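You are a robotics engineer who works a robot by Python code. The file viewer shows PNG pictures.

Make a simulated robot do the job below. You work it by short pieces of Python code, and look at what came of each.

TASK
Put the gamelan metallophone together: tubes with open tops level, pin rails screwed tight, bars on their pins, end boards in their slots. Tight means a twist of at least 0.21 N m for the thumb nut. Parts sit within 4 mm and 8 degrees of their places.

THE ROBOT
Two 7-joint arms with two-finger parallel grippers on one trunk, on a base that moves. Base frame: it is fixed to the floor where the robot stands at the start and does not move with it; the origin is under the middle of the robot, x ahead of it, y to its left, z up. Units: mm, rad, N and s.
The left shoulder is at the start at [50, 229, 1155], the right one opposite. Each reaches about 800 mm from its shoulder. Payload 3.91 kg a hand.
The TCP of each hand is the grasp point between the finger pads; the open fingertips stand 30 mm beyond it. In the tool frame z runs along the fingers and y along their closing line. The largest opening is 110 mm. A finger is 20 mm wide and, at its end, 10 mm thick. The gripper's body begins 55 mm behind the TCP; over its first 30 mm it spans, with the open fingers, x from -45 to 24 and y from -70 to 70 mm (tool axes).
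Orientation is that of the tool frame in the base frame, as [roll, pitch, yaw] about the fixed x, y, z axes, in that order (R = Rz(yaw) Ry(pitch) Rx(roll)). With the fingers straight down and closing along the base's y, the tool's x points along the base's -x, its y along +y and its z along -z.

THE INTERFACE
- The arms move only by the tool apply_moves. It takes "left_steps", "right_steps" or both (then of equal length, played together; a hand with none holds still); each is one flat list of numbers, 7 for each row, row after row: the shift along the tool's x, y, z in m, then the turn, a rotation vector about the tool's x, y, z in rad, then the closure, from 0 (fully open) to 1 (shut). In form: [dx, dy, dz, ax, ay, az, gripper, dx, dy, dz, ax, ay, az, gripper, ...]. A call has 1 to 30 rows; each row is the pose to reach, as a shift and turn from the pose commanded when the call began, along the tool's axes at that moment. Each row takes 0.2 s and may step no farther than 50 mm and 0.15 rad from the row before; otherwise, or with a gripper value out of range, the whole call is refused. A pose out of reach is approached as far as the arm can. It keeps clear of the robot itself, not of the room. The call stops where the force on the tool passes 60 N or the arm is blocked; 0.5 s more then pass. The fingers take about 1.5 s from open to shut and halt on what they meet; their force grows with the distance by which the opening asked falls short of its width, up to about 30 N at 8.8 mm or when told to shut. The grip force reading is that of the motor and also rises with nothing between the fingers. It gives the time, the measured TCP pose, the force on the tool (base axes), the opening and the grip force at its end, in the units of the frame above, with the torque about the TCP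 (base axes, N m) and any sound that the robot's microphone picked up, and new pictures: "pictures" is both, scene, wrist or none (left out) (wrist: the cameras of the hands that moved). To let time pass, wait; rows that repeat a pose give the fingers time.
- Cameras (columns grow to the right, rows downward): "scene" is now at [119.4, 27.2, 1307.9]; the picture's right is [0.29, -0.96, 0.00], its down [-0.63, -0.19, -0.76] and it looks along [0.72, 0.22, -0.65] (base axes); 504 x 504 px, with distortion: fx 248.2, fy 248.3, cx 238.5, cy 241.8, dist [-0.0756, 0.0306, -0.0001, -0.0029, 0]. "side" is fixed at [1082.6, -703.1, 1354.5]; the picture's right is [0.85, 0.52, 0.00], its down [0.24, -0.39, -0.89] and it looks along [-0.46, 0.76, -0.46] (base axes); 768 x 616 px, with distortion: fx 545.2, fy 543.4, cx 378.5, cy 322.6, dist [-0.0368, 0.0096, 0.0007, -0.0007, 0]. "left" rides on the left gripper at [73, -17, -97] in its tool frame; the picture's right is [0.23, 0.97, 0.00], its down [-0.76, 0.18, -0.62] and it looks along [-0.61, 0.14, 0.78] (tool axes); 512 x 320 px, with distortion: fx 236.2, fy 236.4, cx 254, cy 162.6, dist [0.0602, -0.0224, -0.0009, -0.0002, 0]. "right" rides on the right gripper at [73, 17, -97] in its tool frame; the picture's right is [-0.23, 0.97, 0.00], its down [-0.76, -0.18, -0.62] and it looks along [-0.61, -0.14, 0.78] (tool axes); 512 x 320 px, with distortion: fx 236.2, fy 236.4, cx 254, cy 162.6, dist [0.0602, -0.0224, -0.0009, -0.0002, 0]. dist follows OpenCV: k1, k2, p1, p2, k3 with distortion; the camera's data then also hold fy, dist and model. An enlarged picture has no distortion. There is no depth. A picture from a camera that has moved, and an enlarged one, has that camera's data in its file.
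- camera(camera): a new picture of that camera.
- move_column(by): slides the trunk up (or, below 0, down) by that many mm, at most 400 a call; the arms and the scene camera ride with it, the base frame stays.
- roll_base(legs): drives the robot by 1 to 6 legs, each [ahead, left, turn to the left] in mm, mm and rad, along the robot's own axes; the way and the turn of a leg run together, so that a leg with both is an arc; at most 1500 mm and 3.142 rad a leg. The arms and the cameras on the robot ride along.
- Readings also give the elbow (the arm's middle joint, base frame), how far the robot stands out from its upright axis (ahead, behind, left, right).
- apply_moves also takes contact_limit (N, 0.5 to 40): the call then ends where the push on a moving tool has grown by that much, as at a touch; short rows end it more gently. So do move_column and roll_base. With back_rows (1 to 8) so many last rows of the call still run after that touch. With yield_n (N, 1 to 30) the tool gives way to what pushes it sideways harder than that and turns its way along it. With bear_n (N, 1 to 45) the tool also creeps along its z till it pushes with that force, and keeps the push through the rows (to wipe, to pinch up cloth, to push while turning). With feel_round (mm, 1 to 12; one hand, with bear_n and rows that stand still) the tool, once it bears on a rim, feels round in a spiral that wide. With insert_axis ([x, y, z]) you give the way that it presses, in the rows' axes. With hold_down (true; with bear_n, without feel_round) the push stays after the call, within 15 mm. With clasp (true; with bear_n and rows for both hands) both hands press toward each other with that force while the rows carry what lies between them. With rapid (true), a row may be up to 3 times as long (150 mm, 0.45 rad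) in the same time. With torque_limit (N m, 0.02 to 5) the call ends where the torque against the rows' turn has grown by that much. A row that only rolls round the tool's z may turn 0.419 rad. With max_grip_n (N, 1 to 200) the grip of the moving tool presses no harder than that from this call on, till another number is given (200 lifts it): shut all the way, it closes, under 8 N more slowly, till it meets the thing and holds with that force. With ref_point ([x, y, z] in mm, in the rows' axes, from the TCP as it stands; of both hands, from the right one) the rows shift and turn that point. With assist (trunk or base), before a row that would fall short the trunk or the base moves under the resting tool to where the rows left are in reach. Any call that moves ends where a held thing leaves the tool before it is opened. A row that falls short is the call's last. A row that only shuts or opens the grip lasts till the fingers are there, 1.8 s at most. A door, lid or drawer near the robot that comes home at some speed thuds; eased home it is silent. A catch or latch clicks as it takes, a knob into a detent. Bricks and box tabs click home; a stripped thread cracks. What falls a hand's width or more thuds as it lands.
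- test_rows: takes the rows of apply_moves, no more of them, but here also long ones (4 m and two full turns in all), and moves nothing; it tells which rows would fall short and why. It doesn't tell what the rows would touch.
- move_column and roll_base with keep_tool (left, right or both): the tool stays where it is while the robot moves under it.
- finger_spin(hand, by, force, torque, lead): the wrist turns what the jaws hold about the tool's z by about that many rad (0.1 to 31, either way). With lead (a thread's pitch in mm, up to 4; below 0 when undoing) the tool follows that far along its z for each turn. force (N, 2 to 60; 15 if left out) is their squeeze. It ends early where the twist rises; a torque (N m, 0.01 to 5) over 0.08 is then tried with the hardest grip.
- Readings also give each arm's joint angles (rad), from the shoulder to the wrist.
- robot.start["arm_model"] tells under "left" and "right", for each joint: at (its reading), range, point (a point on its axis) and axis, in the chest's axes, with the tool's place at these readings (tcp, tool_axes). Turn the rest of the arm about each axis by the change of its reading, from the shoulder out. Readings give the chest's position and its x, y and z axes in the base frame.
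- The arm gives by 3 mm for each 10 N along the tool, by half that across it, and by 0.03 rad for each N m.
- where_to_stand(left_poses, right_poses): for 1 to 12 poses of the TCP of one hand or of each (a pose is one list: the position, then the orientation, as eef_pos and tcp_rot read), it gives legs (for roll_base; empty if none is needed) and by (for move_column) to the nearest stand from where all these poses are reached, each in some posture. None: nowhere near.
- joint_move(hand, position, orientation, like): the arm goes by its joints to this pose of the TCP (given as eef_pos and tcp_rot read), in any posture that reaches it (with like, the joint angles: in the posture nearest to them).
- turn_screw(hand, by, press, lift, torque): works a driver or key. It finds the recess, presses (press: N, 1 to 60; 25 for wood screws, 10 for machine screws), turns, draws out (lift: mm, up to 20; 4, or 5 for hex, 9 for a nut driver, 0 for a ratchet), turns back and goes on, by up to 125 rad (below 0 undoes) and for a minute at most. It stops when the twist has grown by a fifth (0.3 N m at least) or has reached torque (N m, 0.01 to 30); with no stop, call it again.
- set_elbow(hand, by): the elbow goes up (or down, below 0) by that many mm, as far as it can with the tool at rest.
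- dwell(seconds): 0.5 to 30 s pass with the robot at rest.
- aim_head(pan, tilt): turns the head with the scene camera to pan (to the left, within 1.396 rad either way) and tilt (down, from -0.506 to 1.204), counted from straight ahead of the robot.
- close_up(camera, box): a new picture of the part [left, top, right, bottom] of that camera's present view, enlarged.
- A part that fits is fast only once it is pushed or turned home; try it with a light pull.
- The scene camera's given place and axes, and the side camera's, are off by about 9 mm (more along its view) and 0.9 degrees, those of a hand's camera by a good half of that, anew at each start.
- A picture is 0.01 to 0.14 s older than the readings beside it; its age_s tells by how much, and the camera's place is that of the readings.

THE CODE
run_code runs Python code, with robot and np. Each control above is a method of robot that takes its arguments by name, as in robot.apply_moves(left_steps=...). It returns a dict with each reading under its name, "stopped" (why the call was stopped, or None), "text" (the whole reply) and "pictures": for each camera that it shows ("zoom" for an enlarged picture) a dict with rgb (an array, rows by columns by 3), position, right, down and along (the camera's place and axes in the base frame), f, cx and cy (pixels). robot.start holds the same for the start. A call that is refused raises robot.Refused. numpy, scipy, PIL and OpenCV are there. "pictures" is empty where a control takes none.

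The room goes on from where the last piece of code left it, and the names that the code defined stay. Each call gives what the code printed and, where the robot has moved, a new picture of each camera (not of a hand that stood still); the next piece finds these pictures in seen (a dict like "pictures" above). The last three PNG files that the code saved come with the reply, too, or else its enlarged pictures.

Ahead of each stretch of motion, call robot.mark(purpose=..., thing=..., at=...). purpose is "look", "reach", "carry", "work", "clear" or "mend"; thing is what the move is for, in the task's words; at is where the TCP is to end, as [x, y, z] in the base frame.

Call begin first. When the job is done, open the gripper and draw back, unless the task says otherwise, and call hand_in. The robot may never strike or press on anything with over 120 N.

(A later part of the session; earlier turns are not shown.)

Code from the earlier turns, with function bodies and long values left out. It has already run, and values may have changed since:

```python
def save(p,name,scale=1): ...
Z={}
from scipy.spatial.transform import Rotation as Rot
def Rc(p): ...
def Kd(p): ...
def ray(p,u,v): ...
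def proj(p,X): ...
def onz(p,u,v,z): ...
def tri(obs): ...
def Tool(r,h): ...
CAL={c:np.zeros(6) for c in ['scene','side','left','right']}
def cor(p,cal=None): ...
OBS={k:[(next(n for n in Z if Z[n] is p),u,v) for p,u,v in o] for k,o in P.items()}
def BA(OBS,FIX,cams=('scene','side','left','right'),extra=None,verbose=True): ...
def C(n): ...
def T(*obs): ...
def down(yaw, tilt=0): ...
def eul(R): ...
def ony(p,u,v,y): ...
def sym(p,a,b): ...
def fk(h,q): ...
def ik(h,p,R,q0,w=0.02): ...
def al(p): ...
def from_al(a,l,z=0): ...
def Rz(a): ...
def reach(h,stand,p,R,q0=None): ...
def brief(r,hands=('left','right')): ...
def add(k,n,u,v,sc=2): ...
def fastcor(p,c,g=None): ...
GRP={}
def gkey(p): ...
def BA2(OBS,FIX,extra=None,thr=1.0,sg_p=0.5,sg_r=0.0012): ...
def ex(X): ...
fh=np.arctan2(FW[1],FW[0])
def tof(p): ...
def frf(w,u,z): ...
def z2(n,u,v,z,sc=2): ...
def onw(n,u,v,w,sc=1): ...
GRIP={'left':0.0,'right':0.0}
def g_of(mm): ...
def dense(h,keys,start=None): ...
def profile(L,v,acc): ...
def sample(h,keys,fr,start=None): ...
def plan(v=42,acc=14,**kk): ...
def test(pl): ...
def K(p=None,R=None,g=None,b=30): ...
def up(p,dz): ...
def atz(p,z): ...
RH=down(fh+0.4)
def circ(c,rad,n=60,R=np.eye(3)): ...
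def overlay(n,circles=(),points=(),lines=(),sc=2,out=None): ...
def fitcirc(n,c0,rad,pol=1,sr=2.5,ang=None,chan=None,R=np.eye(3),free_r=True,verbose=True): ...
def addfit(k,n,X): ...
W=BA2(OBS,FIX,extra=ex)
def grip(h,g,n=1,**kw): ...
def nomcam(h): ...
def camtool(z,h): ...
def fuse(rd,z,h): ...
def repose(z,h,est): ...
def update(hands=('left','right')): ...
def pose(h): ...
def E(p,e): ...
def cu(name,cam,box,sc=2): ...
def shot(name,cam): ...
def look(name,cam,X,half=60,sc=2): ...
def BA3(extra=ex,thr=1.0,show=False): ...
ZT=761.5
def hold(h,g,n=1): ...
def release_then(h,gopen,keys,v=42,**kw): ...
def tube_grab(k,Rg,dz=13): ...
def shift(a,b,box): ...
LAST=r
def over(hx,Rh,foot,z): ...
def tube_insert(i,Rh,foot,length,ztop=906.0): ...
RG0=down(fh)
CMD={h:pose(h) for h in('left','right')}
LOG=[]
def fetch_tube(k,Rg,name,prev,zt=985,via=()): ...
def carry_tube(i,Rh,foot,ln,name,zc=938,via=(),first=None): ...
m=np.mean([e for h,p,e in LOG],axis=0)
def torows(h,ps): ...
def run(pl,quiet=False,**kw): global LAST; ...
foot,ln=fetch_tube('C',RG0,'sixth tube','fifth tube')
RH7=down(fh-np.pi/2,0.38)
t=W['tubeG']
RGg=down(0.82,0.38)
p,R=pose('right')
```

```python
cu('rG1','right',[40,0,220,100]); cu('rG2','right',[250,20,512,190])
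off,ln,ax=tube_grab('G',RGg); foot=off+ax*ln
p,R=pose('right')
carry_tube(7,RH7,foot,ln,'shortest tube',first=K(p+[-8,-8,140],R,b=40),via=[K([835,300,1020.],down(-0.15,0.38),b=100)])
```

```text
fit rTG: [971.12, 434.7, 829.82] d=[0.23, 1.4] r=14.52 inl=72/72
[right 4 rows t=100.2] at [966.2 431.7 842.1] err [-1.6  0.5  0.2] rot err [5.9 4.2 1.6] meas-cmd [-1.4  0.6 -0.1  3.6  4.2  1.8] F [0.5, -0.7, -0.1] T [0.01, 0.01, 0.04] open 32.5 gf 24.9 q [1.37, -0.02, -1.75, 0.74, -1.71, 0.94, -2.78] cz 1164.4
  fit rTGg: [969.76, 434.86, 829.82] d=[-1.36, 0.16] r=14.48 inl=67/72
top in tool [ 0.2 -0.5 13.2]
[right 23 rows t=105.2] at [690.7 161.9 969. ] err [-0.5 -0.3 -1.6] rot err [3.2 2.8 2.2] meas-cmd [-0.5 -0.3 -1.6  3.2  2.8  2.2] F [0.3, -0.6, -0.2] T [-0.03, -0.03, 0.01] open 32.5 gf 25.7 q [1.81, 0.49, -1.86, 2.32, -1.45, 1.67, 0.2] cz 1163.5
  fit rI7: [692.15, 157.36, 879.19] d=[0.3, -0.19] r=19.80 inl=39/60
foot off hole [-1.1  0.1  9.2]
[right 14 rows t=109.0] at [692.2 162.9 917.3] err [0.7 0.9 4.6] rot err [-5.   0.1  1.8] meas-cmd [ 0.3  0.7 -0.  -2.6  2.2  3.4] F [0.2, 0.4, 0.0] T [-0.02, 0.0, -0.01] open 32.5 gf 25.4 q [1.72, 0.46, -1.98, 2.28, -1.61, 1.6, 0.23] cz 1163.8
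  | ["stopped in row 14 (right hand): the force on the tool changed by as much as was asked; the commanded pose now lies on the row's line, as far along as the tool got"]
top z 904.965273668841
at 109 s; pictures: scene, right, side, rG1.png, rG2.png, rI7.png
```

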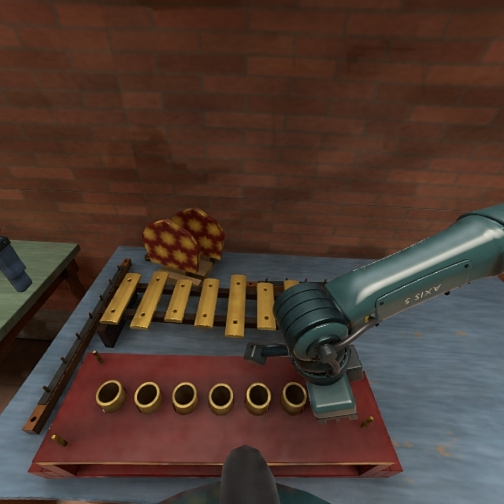

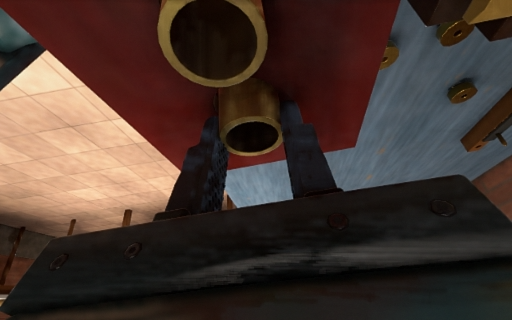

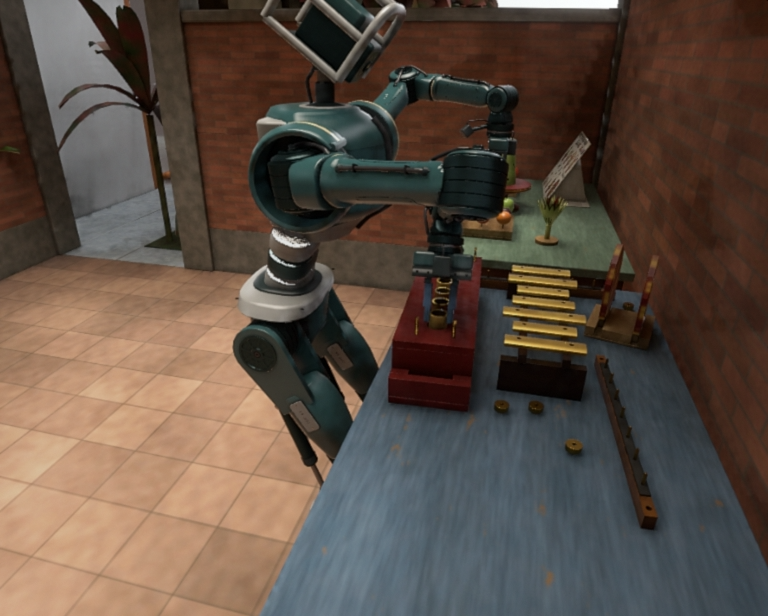

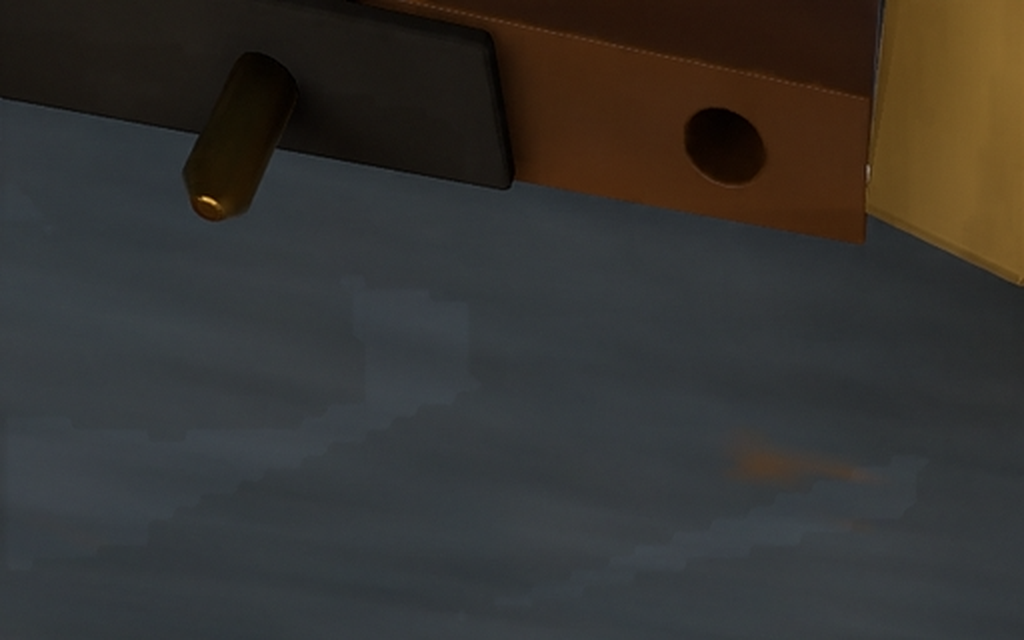

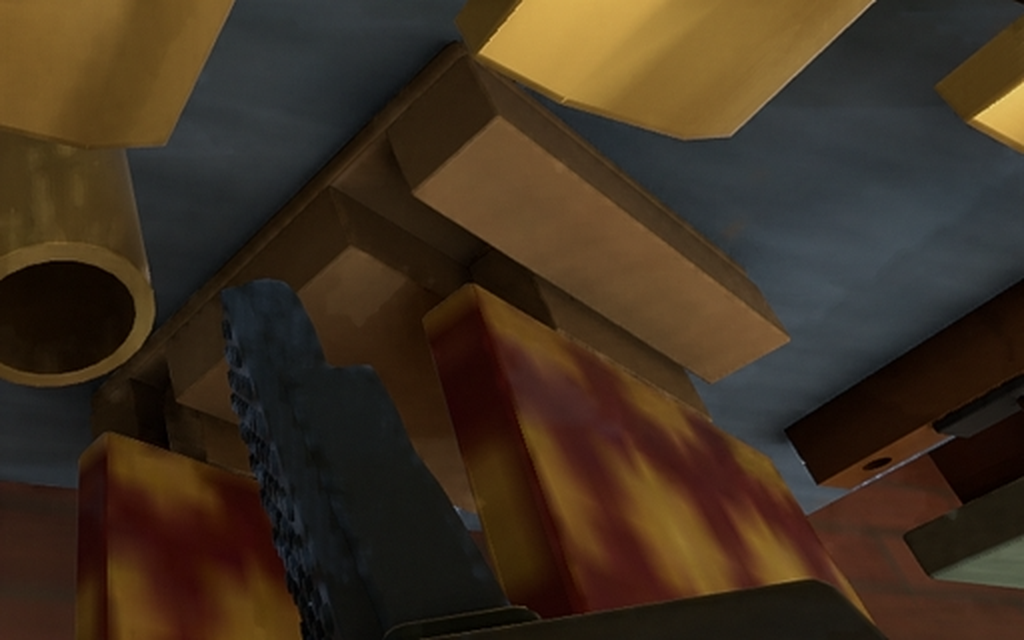

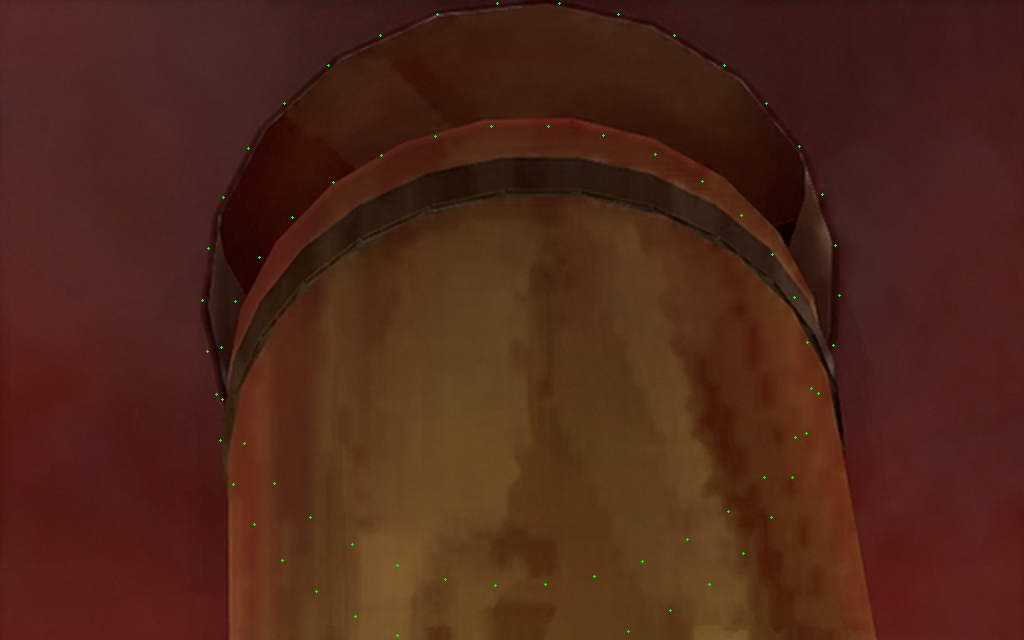

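```python
add('rail2L','rG1',725,146)
add('rail1F','rG2',877,464)
BA3()
for k in W:
    if k[:4] in('rail','stud') or k[:3]=='nut': print(k,W[k].round(2).tolist())
zr=W['rail2L'][2]
X=fitcirc('rG1',W['rail2L'],4,pol=1,sr=1.5)
a,b,c,d=[z2('rG1',*uv,zr) for uv in[(868,97),(863,243),(380,2),(512,181)]]
ru=(W['rail2L']-W['rail2R']); print('hole spacing',np.linalg.norm(ru),np.linalg.norm(W['rail1N']-W['rail1F'])); ru/=np.linalg.norm(ru); rw=np.array([ru[1],-ru[0],0])
for q in(a,b,c,d): print((q-X)@ru,(q-X)@rw)
def onplane(n,u,v,P0,N,sc=2):
    o,d=ray(C(n),(u+.5)/sc-.5,(v+.5)/sc-.5); return o+d*((P0-o)@N)/(d@N)
q=onplane('rG1',208,207,X,rw); print('pin tip',(q-X)@ru,q[2]-zr); q=onplane('rG1',265,82,X,rw); print('pin base',(q-X)@ru,q[2]-zr)
print('pin dia',np.linalg.norm(z2('rG1',183,172,zr+17)-z2('rG1',252,195,zr+17)))
for k in ('N','F'): print('studs',k,np.linalg.norm((W[f'stud_L{k}_top']-W[f'stud_R{k}_top'])[:2]))
print('stud dia',np.linalg.norm(z2('rH5',727,137,911)-z2('rH5',696,188,911)),'tip flat',np.linalg.norm(z2('rH5',745,156,915)-z2('rH5',719,195,915)))
e=onplane('r2',63,382,W['rail2R']-rw*9,rw); print('rail bottom',e, (e-W['rail2R'])@ru)
```

```text
rms 0.24 tool [0.4 0.5 0.2 0.4 0.6 0.7 0.4 0.4]
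   tubeG h9 [ 0.3 -1.1]
scene [-5.37, 4.83, 15.76] [0.44, 0.73, -1.26]
side [-5.07, -3.1, -2.76] [0.3, 0.25, -0.43]
left [2.14, 0.05, -3.37] [-0.58, -0.12, 0.32]
right [0.27, 2.6, 1.8] [-0.32, 0.04, 0.14]
stud_RN_top [675.07, 104.37, 915.07]
stud_RN_base [675.09, 103.72, 879.03]
stud_RF_top [739.81, 128.09, 915.93]
stud_RF_base [740.53, 127.15, 878.96]
stud_LN_top [508.43, 494.82, 915.19]
stud_LN_base [508.45, 495.15, 878.82]
stud_LF_top [616.41, 533.79, 915.16]
stud_LF_base [616.48, 534.64, 878.93]
nut3 [977.99, 721.82, 775.62]
rail2R [1118.99, -27.2, 785.33]
rail1N [516.53, 632.05, 785.43]
nutC [991.97, 73.46, 775.67]
nutB [904.24, 151.17, 775.65]
rail2L [975.66, 372.79, 785.29]
rail1F [919.91, 763.47, 785.43]
nutA [849.16, 120.01, 775.94]
  fit rG1: [975.44, 373.3, 785.29] d=[-0.22, 0.51] r=4.34 inl=72/72
hole spacing 424.8895288843835 424.2473038204869
15.262610711969051 -8.903720261591916
15.532613202699347 8.656935942648758
-32.84551888244725 -7.99732525290611
-23.12091935325717 9.06151164767176
pin tip -44.089532568028794 25.908439354951383
pin base -44.15724923983655 4.6262245904694055
pin dia 5.751043121882452
studs N 424.53065983470395
studs F 424.0579836583009
stud dia 5.275274090101587 tip flat 4.00041223117068
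rail bottom [1115.4  -43.8  759.7] -14.43265108714187
at 109 s; pictures: none, as the robot has not moved
```

```python
H=np.array([W[f'hole{i}'] for i in range(1,8)]); FO=H.mean(0); FU=np.linalg.svd(H[:,:2]-FO[:2])[2][0]; FU=np.r_[FU*np.sign(FU[1]),0]; FW=np.array([FU[1],-FU[0],0]); fh=np.arctan2(FW[1],FW[0]); ZP=FO[2]; print(FO,fh)
for k in W:
    if k[:4] in('stud',) or k[:3]=='top': print(k,tof(W[k]).round(2).tolist())
c2=(W['rail2L']+W['rail2R'])/2; y2=np.arctan2(ru[1],ru[0])-np.pi; R2=down(y2)
p,R=pose('right')
test({'right':[(p-R[:,2]*60,R,.5),(atz(c2,880),R2,.5),(atz(c2,796),R2,.5),(atz(c2,960),R2,.5),(frf(46.4,0,970),down(-1.2755),.5),(frf(46.4,0,913),down(-1.2755),.5)]})
robot.mark(purpose='clear',thing='shortest tube',at=up(p,60).tolist()); grip('right',g_of(46),quiet=True)
robot.mark(purpose='reach',thing='back pin rail',at=atz(c2,796).tolist())
run(plan(right=[K(atz(p,985),R,b=50),K(atz(c2-25*FW,955),R2,g_of(42),b=70),K(atz(c2,850))]))
cu('rR1','right',[130,0,390,200])
```

```text
[634.4 315.3 879.4] 0.3490625847413022
stud_RN_top [-33.89, -212.12, 915.07]
stud_RN_base [-34.1, -212.73, 879.03]
stud_RF_top [35.05, -211.97, 915.93]
stud_RF_base [35.42, -213.1, 878.96]
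stud_LN_top [-56.94, 211.78, 915.19]
stud_LN_base [-56.81, 212.08, 878.82]
stud_LF_top [57.85, 211.47, 915.16]
stud_LF_base [58.21, 212.24, 878.93]
topRN [-74.04, -244.66, 878.65]
topRF [75.16, -244.9, 879.3]
topLN [-74.73, 243.74, 879.24]
topLF [74.76, 244.59, 879.25]
every row is in reach
[right 14 rows t=112.7] at [1046.3  172.6  851.1] err [-1.  -0.2  1.1] rot err [-1.4 -2.5 -3.3] meas-cmd [-1.  -0.2  1.1 -1.4 -2.5 -3.3] F [-0.2, 0.1, -1.3] T [0.01, 0.02, 0.03] open 41.8 gf 0.0 q [1.43, 0.39, -1.77, 0.73, -1.47, 1.3, -1.23] cz 1163.5
at 113 s; pictures: scene, right, side, rR1.png
```

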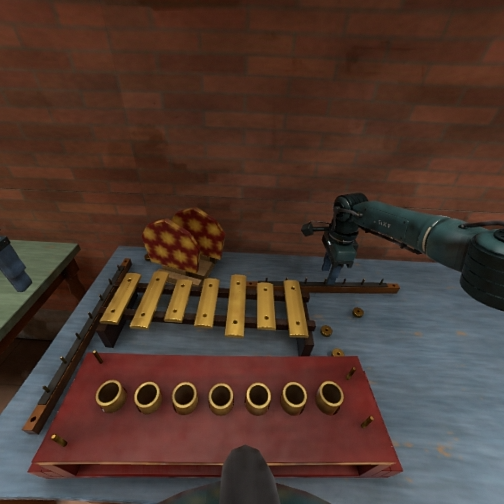

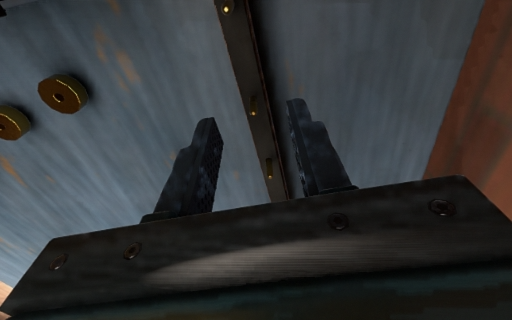

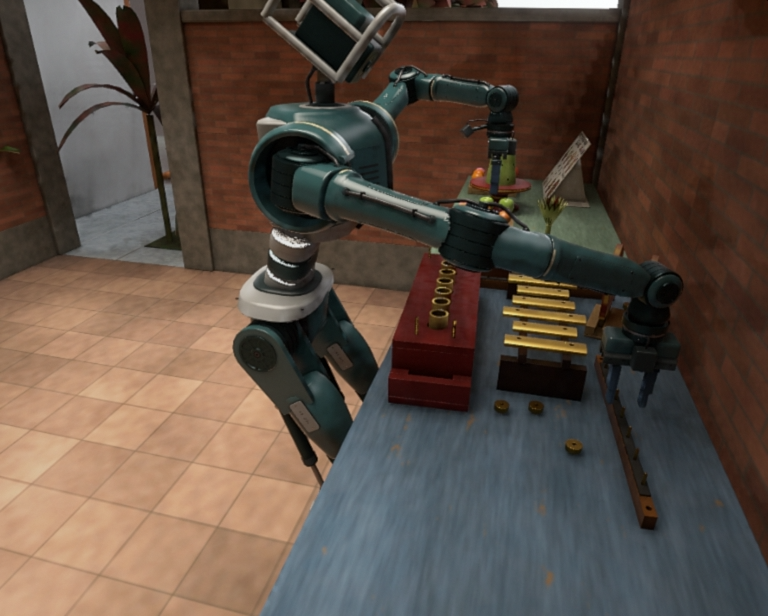

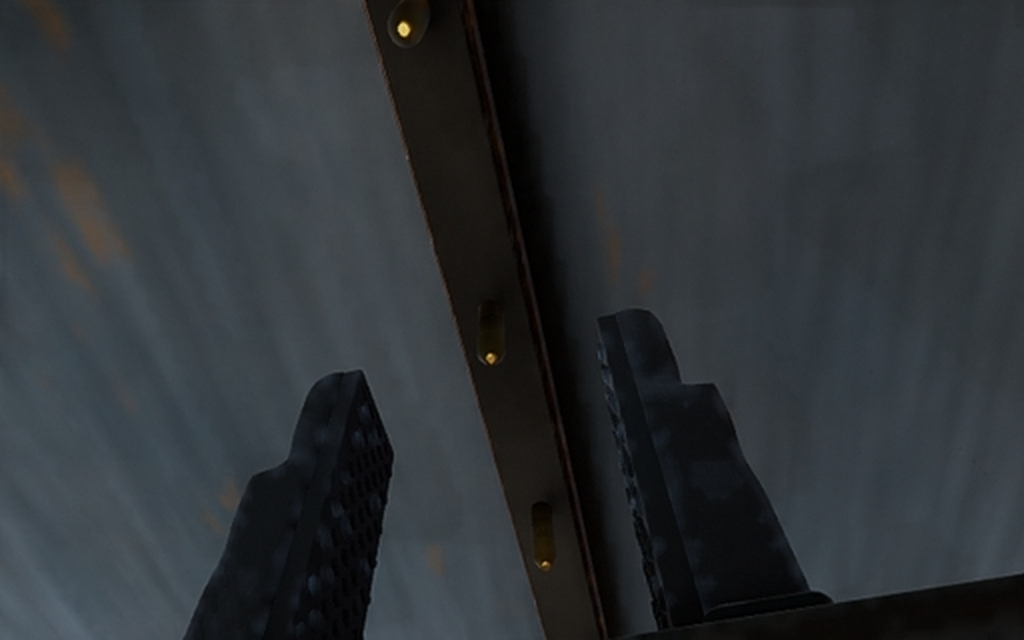

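```python
tips=[z2('rR1',u,v,811) for u,v in[(404,29),(491,358),(545,565)]]
for q in tips: print(q,(q-c2)@ru,(q-c2)@rw)
cc=np.mean(tips,axis=0)
robot.mark(purpose='reach',thing='back pin rail',at=atz(cc,796).tolist())
assert np.linalg.norm((cc-c2)[:2])<2.5
tgt=atz((cc+c2)/2,796)
pl=plan(right=[K(tgt,R2)]); pl['right'].append((tgt,R2,1.0)); run(pl)
cu('rR2','right',[150,0,370,215])
```

```text
[1027.2  227.1  811. ] 57.94846902718393 -0.6544015542640744
[1046.1  174.2  811. ] 1.7253170846140864 -0.6388328913082272
[1065.   121.2  811. ] -54.4847259630212 -0.7957135706876368
[right 5 rows t=114.5] at [1048.3  173.4  795.6] err [ 1.6 -0.1 -0.4] rot err [-3.2  1.   1.8] meas-cmd [ 0.8 -0.2  0.4 -4.3 -0.9 -0.6] F [-0.6, 0.6, 0.6] T [-0.01, 0.0, -0.02] open 17.4 gf 29.6 q [1.32, 0.28, -1.76, 0.51, -1.46, 1.23, -1.34] cz 1163.5
at 115 s; pictures: scene, right, side, rR2.png
```

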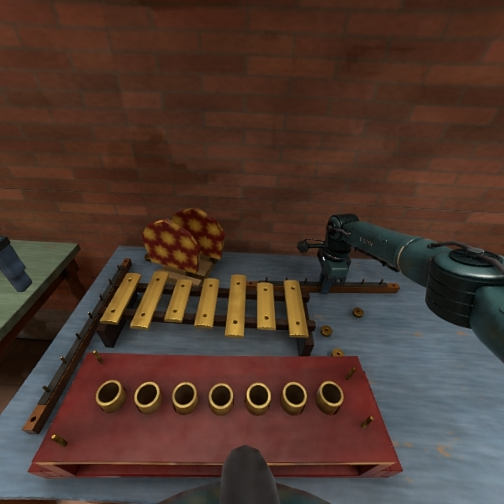

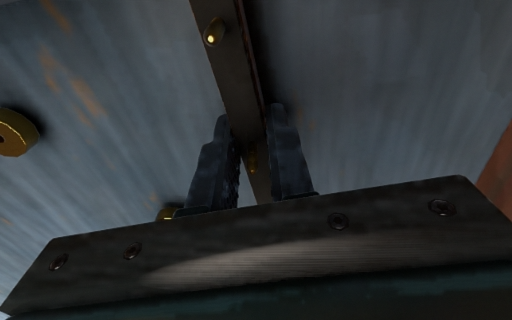

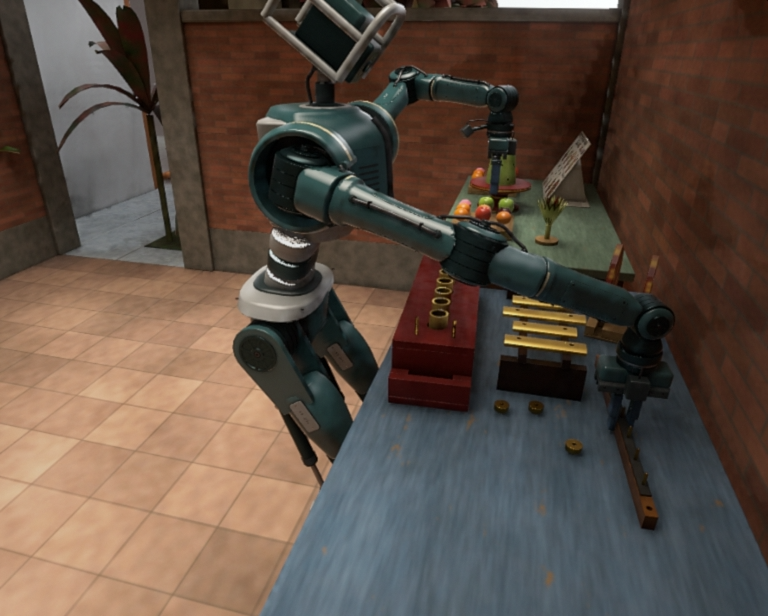

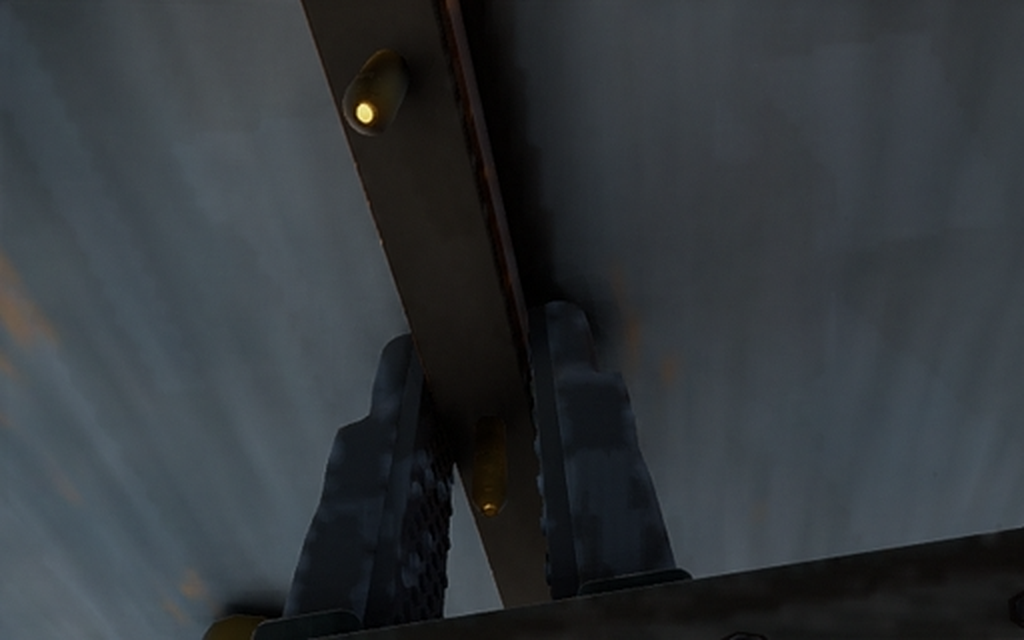

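```python
def intool(n,u,v,zt,sc=2):
    p,R=Z[n]['tcp']; X=onplane(n,u,v,p+R[:,2]*zt,R[:,2],sc); return R.T@(X-p)
p,R=pose('right')
for zt in(-15.4,-16.5):
    a=intool('rR2',364,113,zt); b=intool('rR2',489,509,zt); print(a.round(2).tolist(),b.round(2).tolist(),np.linalg.norm(a-b))
for uv in[(302,0),(413,335),(506,606)]: print(intool('rR2',*uv,10.3).round(2).tolist())
railx=b[0]; railbot=p[2]-ZT   # rail centre along tool x; bottom along tool z
SF={k:frf(*v,915.2) for k,v in dict(RF=(35.1,-212.0),LF=(57.9,211.7),RN=(-34.0,-212.2),LN=(-56.9,211.9)).items()}
cF=(SF['RF']+SF['LF'])/2; d=SF['LF']-SF['RF']; yF=np.arctan2(d[1],d[0])-np.pi; RF_=down(yF); print(cF,yF)
def rail_at(c,Rr_,zb,rx,rb): return atz(c,zb)-Rr_@np.array([rx,0,rb])
robot.mark(purpose='carry',thing='back pin rail',at=rail_at(cF,RF_,ZP,railx,railbot).tolist())
pl=plan(v=34,acc=9,right=[K(atz(p,950+railbot),R2,b=70),K(rail_at(cF,RF_,950,railx,railbot),RF_,b=25),K(rail_at(cF,RF_,923,railx,railbot))]); test(pl); run(pl)
cu('sRL','scene',[50,310,140,400]); cu('sRR','scene',[310,320,400,410]); shot('rR3','right')
```

```text
[56.58, -0.28, -15.4] [0.84, -0.32, -15.4] 55.74257168788436
[56.76, -0.05, -16.5] [1.76, -0.09, -16.5] 54.99302563492993
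[66.31, -8.75, 10.3]
[19.02, -8.98, 10.3]
[-49.63, -8.61, 10.3]
[678.1 331.  915.2] -1.2754935505913685
every row is in reach
[right 21 rows t=119.2] at [680.2 330.2 957. ] err [ 1.5  0.8 -0. ] rot err [ 2.6 -2.3  3.6] meas-cmd [ 1.5  0.8 -0.   2.6 -2.3  3.6] F [0.3, 0.0, -0.6] T [-0.01, -0.01, -0.01] open 17.3 gf 30.3 q [1.74, 0.21, -1.77, 1.96, -1.48, 1.36, 0.2] cz 1162.5
at 119 s; pictures: scene, right, side, sRL.png, sRR.png
```

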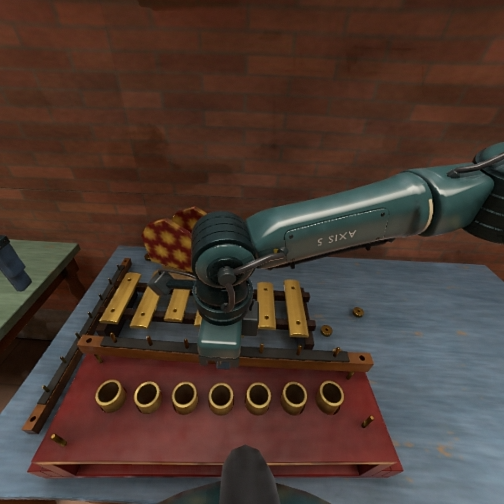

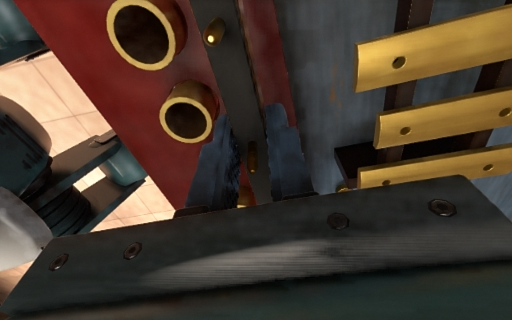

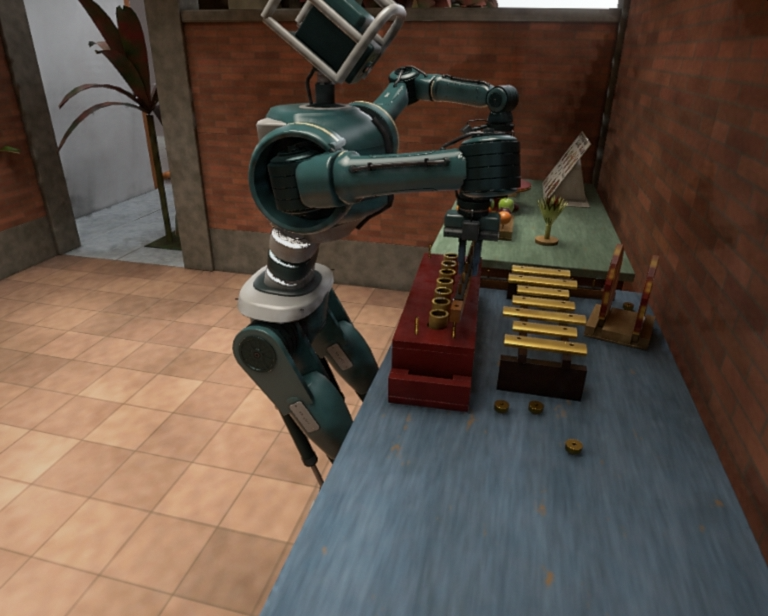

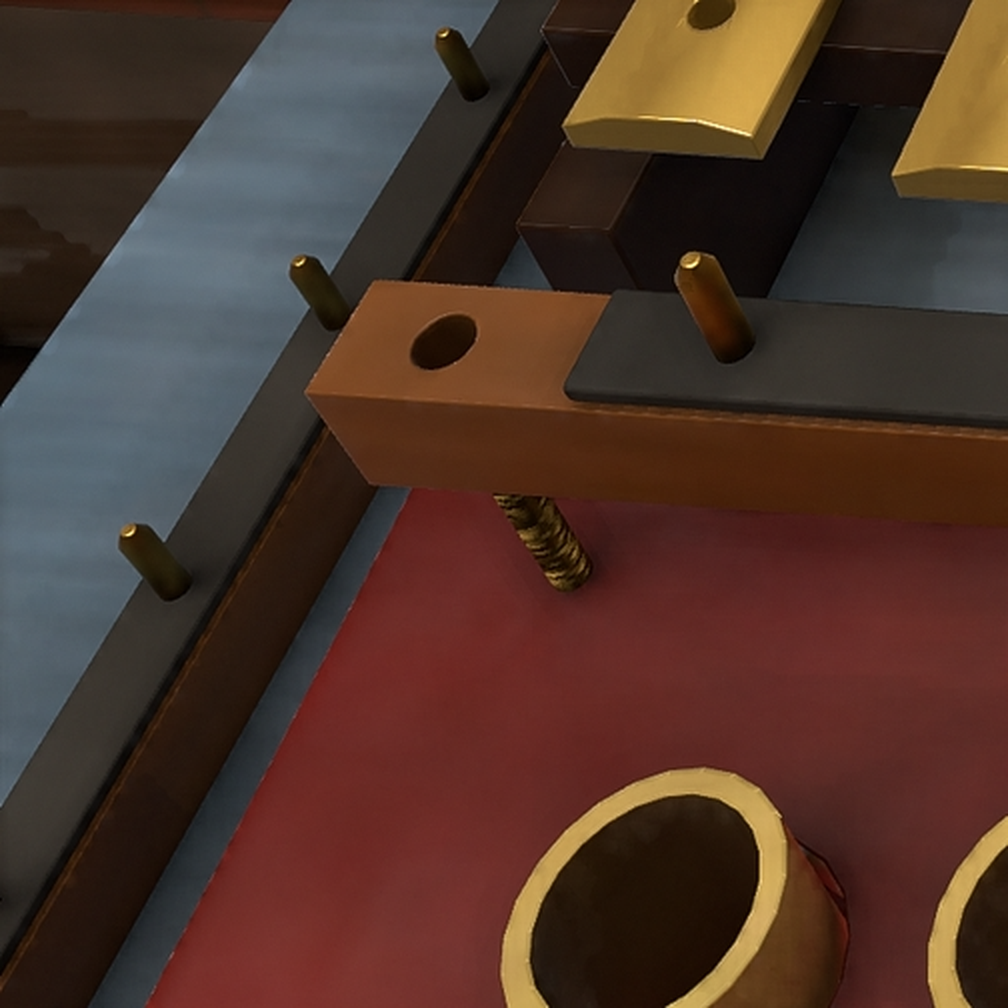

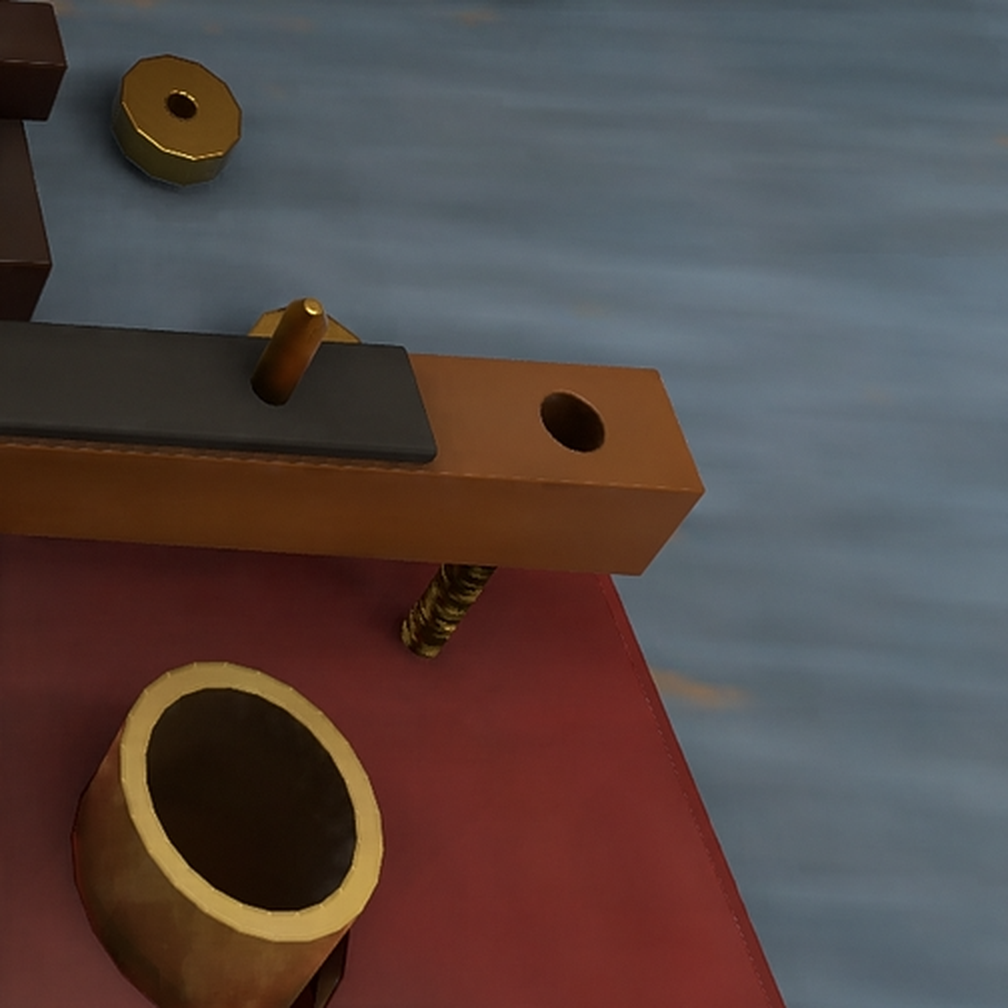

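```python
cu('sRs','side',[400,230,500,350],1)
cu('sNL','scene',[20,400,110,490],1); cu('sNR','scene',[325,395,415,485],1)
```

```text
at 119 s; pictures: sRs.png, sNL.png, sNR.png
```

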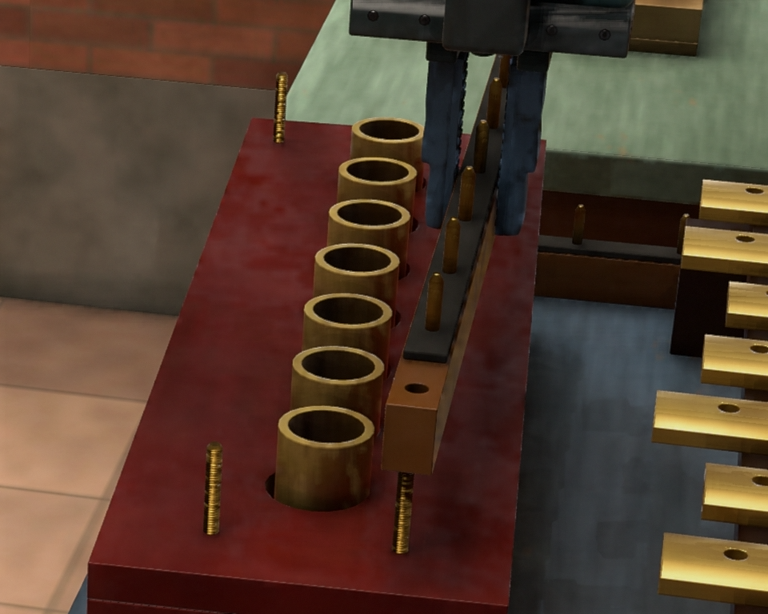

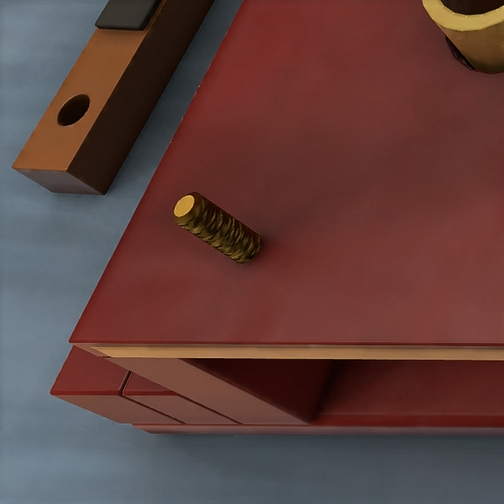

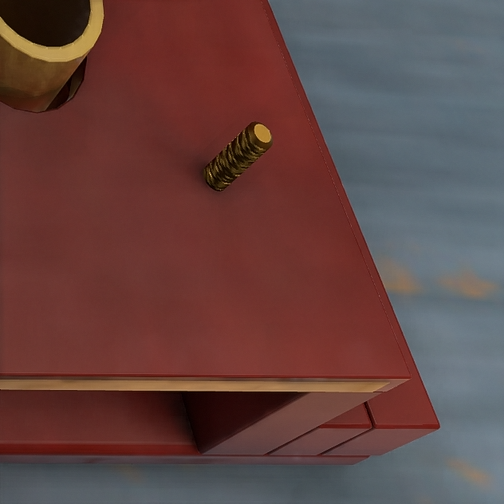

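```python
for k,n,u,v,sc in [('stud_LN_top','sNL',184,207,1),('stud_RN_top','sNR',263,134,1),('topLN','sNL',69,342,1),('topRN','sNR',409,378,1),('rail1N','sNL',73,110,1),('nutB','sRR',182,104,2),('stud_LF_base','sRL',572,573,2),('stud_RF_base','sRR',421,638,2),('k1n','sRL',711,12,2),
  ('stud_RN_top','sRs',214,446,1),('stud_RN_base','sRs',212,531,1),('stud_RF_base','sRs',401,549,1),('stud_LN_top','sRs',281,73,1),('stud_LN_base','sRs',279,141,1),('topRN','sRs',89,563,1),('topRF','sRs',514,591,1),('topLN','sRs',251,118,1),('topLF','sRs',546,140,1),('k7n','sRs',736,554,1),('k5n','sRs',729,408,1),('k2n','sRs',745,238,1),('heldR','sRs',417,388,1),('heldR','sRR',573,422,2)]: add(k,n,u,v,sc)
def ex2(X):
    Hs=np.array([X[f'hole{i}'] for i in range(1,8)]); o=Hs.mean(0); u=Hs[0]-Hs[6]; u[2]=0; u/=np.linalg.norm(u); w=np.array([u[1],-u[0],0]); f=lambda k:np.array([(X[k]-o)@w,(X[k]-o)@u,X[k][2]])
    r=[]
    for s in('RN','RF','LN','LF'): r+=list((f(f'stud_{s}_top')-f(f'stud_{s}_base'))[:2]/0.1)
    a={s:f(f'stud_{s}_top') for s in('RN','RF','LN','LF')}
    r+=[(a['RN'][0]+a['RF'][0])/.15,(a['LN'][0]+a['LF'][0])/.15,(a['RN'][1]-a['RF'][1])/.15,(a['LN'][1]-a['LF'][1])/.15,(a['RN'][1]+a['LN'][1])/.15]+[(a[s][2]-a['RN'][2])/.2 for s in('RF','LN','LF')]
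    return np.r_[ex(X),r]
BA3(extra=ex2)
def refit_frame():
    global FO,FU,FW,fh,ZP
    H=np.array([W[f'hole{i}'] for i in range(1,8)]); FO=H.mean(0); FU=H[0]-H[6]; FU[2]=0; FU/=np.linalg.norm(FU); FW=np.array([FU[1],-FU[0],0]); fh=np.arctan2(FW[1],FW[0]); ZP=FO[2]
refit_frame()
for k in W:
    if k[:4] in('stud','held') : print(k,tof(W[k]).round(2).tolist())
def CG(n):
    o,R=fastcor(Z[n],CAL[Z[n]['cam']],GRP.get(gkey(Z[n]))); q=dict(Z[n]); q['position']=o; q['right'],q['down'],q['along']=R.T; return q
p,R=pose('right'); ztop=railbot-23.8
pr_=[p+R@[railx+s*212.2,-0.1,ztop] for s in(1,-1)]; print('from hand',[tof(q).round(2).tolist() for q in pr_])
o,d=ray(CG('sRL'),444/2-.25,341/2-.25); 
for z in(945,946,947,948): q=o+d*(z-o[2])/d[2]; print(tof(q).round(2).tolist(),np.linalg.norm(q-W['heldR']))
```

```text
rms 0.37 tool [0.5 0.6 0.3 0.5 0.7 0.8 0.3 0.4]
   stud_RF_base h3 [0.9 0.9]
   stud_LN_top h1 [ 1.2 -0.3]
   stud_LN_base s1 [0.6 1.3]
   stud_LF_base s1 [0.9 0.5]
   topRF sRs [ 1.8 -4.8]
   tubeG h9 [ 0.2 -1.2]
scene [-5.33, 4.97, 15.8] [0.45, 0.72, -1.26]
side [-5.73, -3.11, -2.66] [0.3, 0.28, -0.45]
left [2.12, -0.05, -3.52] [-0.61, -0.11, 0.31]
right [0.3, 2.53, 1.58] [-0.38, 0.03, 0.1]
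stud_RN_top [-34.67, -212.06, 915.34]
stud_RN_base [-34.64, -212.07, 879.44]
stud_RF_top [34.79, -212.09, 915.54]
stud_RF_base [34.83, -212.11, 879.51]
stud_LN_top [-57.4, 211.97, 915.35]
stud_LN_base [-57.37, 211.98, 879.35]
stud_LF_top [57.52, 211.94, 915.29]
stud_LF_base [57.54, 211.97, 879.39]
heldR [36.11, -214.24, 946.08]
from hand [[58.64, 212.06, 947.16], [37.21, -211.8, 946.38]]
[59.42, 210.67, 945.0] 425.5527739297083
[58.84, 210.05, 946.0] 424.8928706941521
[58.27, 209.42, 947.0] 424.2360080069407
[57.69, 208.79, 948.0] 423.58220001330574
at 119 s; pictures: none, as the robot has not moved
```

```python
OBS['topRF']=[o for o in OBS['topRF'] if o[0]!='sRs']
cu('rR4','right',[330,20,512,190],0)
for k in('k5n','k6n','k6f','k7n','k7f'):
    X=fitcirc('rR4',W[k],4.2,pol=1,sr=2.0); print(k,tof(X)-tof(W[k]))
overlay('rR4',circles=[(W[k],4.2) for k in('k5n','k6n','k6f','k7n','k7f')])
cu('rR5','right',[90,0,330,150],0)
overlay('rR5',circles=[(W[f'hole{i}'],19.8) for i in(3,4,5)],lines=[(frf(74.8,-100,ZP),frf(74.8,100,ZP)),(frf(-74.6,-100,ZP),frf(-74.6,100,ZP))],points=[p+R@[railx+56,0,-15.4]])
print(tof(p),FO)
```

```text
fit rR4: [791.33, 352.83, 860.7] d=[-0.05, 1.49] r=4.54 inl=72/72
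k5n [0.5 1.4 0. ]
  fit rR4: [824.76, 294.18, 860.75] d=[-0.24, 1.51] r=4.43 inl=72/72
k6n [0.3 1.5 0. ]
  fit rR4: [901.42, 317.51, 860.75] d=[-0.25, 1.31] r=4.37 inl=71/72
k6f [0.2 1.3 0. ]
  fit rR4: [835.14, 228.03, 860.8] d=[-0.48, 1.74] r=4.30 inl=51/72
k7n [0.1 1.8 0. ]
  fit rR4: [928.96, 256.43, 860.71] d=[-0.23, 1.26] r=4.27 inl=65/72
k7f [0.2 1.3 0. ]
[ 47.9  -1.7 957. ] [634.6 315.3 879.5]
at 119 s; pictures: rR4.png, rR5.png
```

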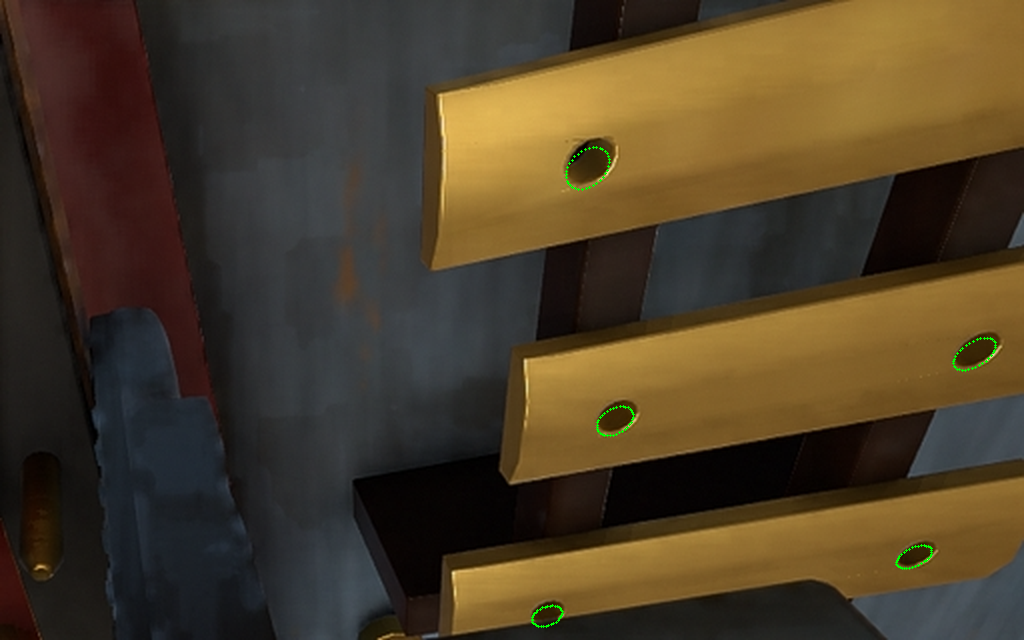

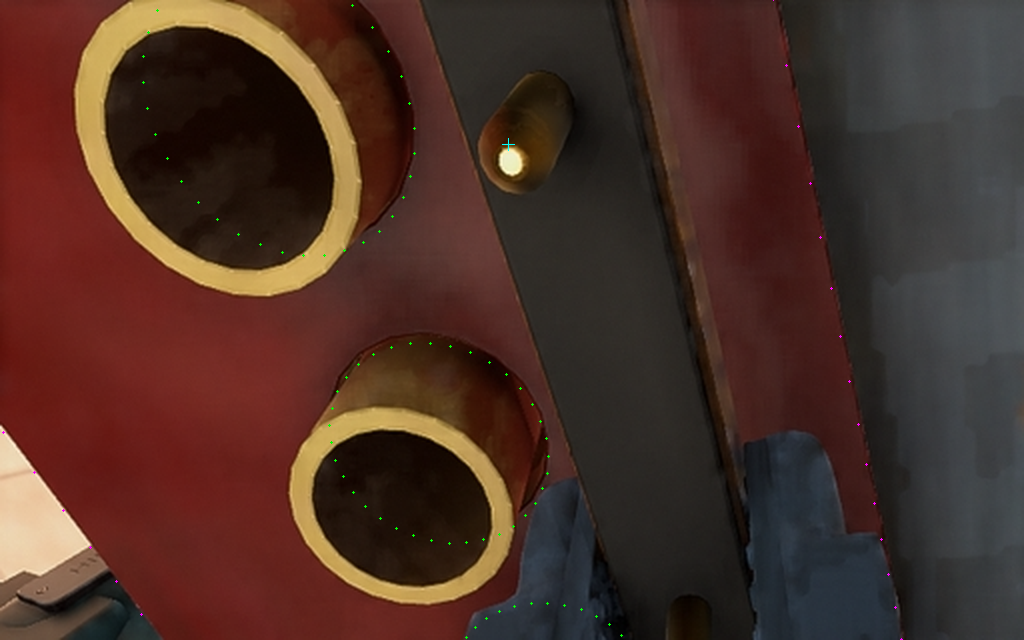

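```python
p,R=pose('right'); g=GRIP['right']
pt=p+2.1*FU-1.25*FW; Rt=Rz(-0.0016)@R
ps=[(atz(pt,z+railbot),Rt,g) for z in(920,918,916,914,912,910,908)]
r=run({'right':ps},contact_limit=3)
cu('sRL2','scene',[55,315,135,395],1); cu('sRR2','scene',[310,325,390,405],1); cu('sRs2','side',[425,280,485,345],1)
```

```text
[right 7 rows t=120.9] at [676.8 329.8 941.3] err [-1.4 -1.9 -0.7] rot err [-1.6  0.7 -5.4] meas-cmd [-0.3 -1.3 -0.8  0.4 -1.  -2.7] F [0.4, 0.1, -1.4] T [-0.01, -0.02, 0.01] open 17.3 gf 29.9 q [1.71, 0.2, -1.8, 1.95, -1.52, 1.34, 0.22] cz 1162.5
at 121 s; pictures: scene, right, side, sRL2.png, sRR2.png, sRs2.png
```

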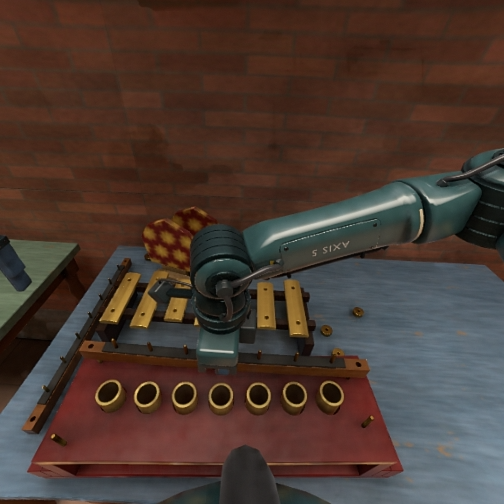

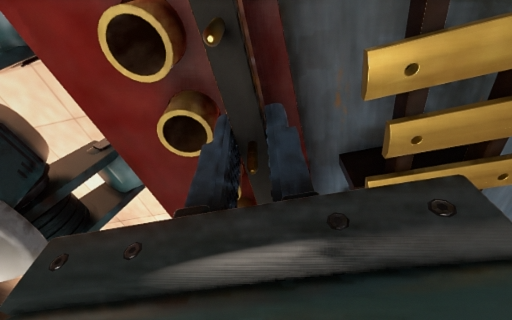

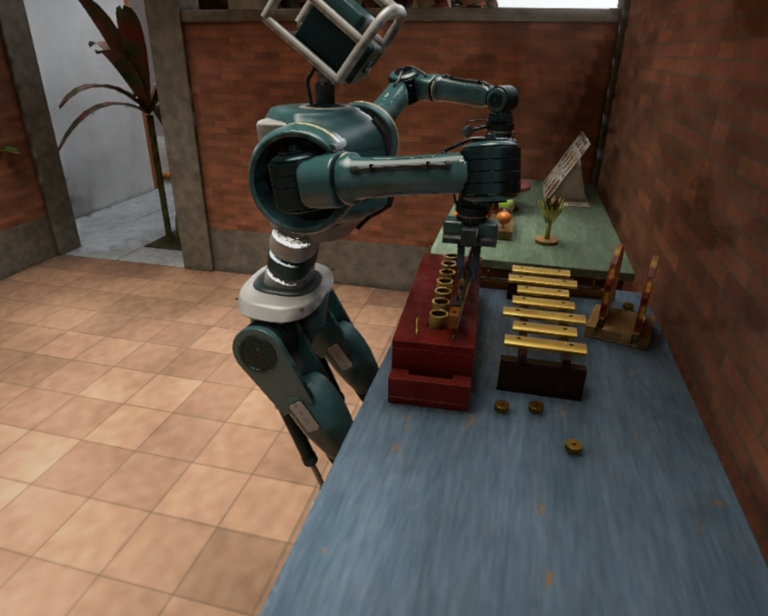

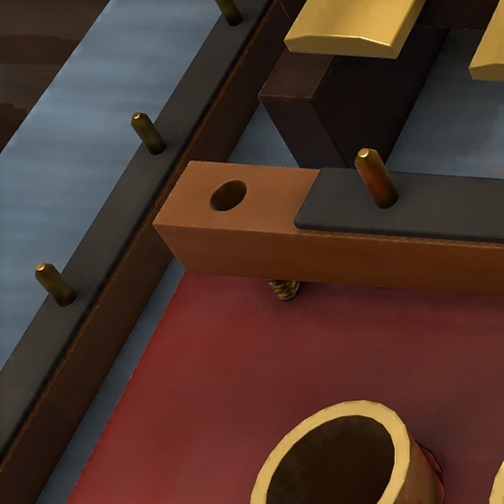

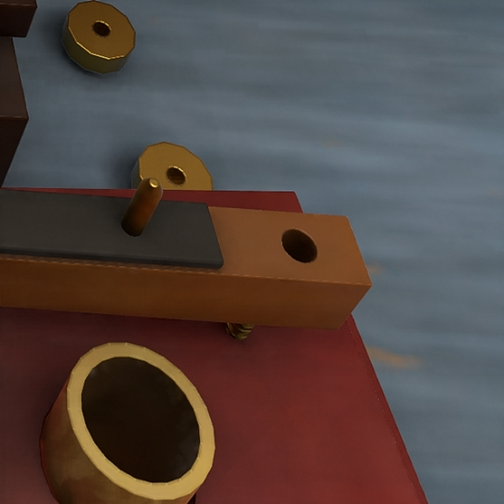

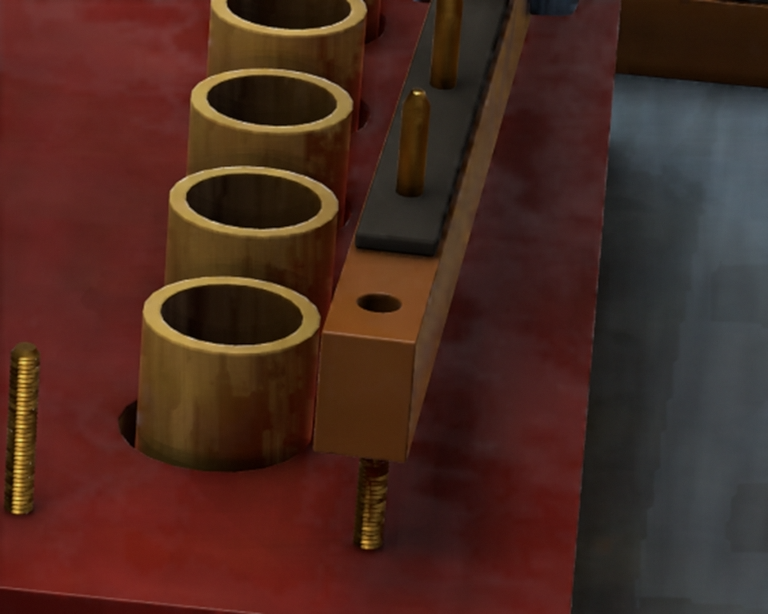

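```python
p,R=pose('right'); pt=p+0.6*FW
ps=[(atz(pt,z+railbot),R,g) for z in(902,895,888,884,882,880.5,879,877.5,876,874.5)]
r=run({'right':ps},contact_limit=4); print('bottom z',pose('right')[0][2]-railbot)
cu('sRL2','scene',[60,320,140,400],1); cu('sRR2','scene',[305,330,385,410],1); cu('sRs2','side',[425,285,485,350],1)
```

```text
[right 10 rows t=123.2] at [678.3 329.4 915. ] err [ 0.9 -0.6  6.4] rot err [-0.4  0.6 -0.9] meas-cmd [ 0.6 -1.9  0.  -0.  -0.4 -3.5] F [0.1, 0.1, 0.7] T [-0.03, 0.0, -0.02] open 17.3 gf 29.5 q [1.67, 0.19, -1.84, 1.94, -1.57, 1.3, 0.22] cz 1162.4
  | ["stopped in row 8 (right hand): the force on the tool changed by as much as was asked; the commanded pose now lies on the row's line, as far along as the tool got"]
bottom z 880.9303674684595
at 123 s; pictures: scene, right, side, sRL2.png, sRR2.png, sRs2.png
```

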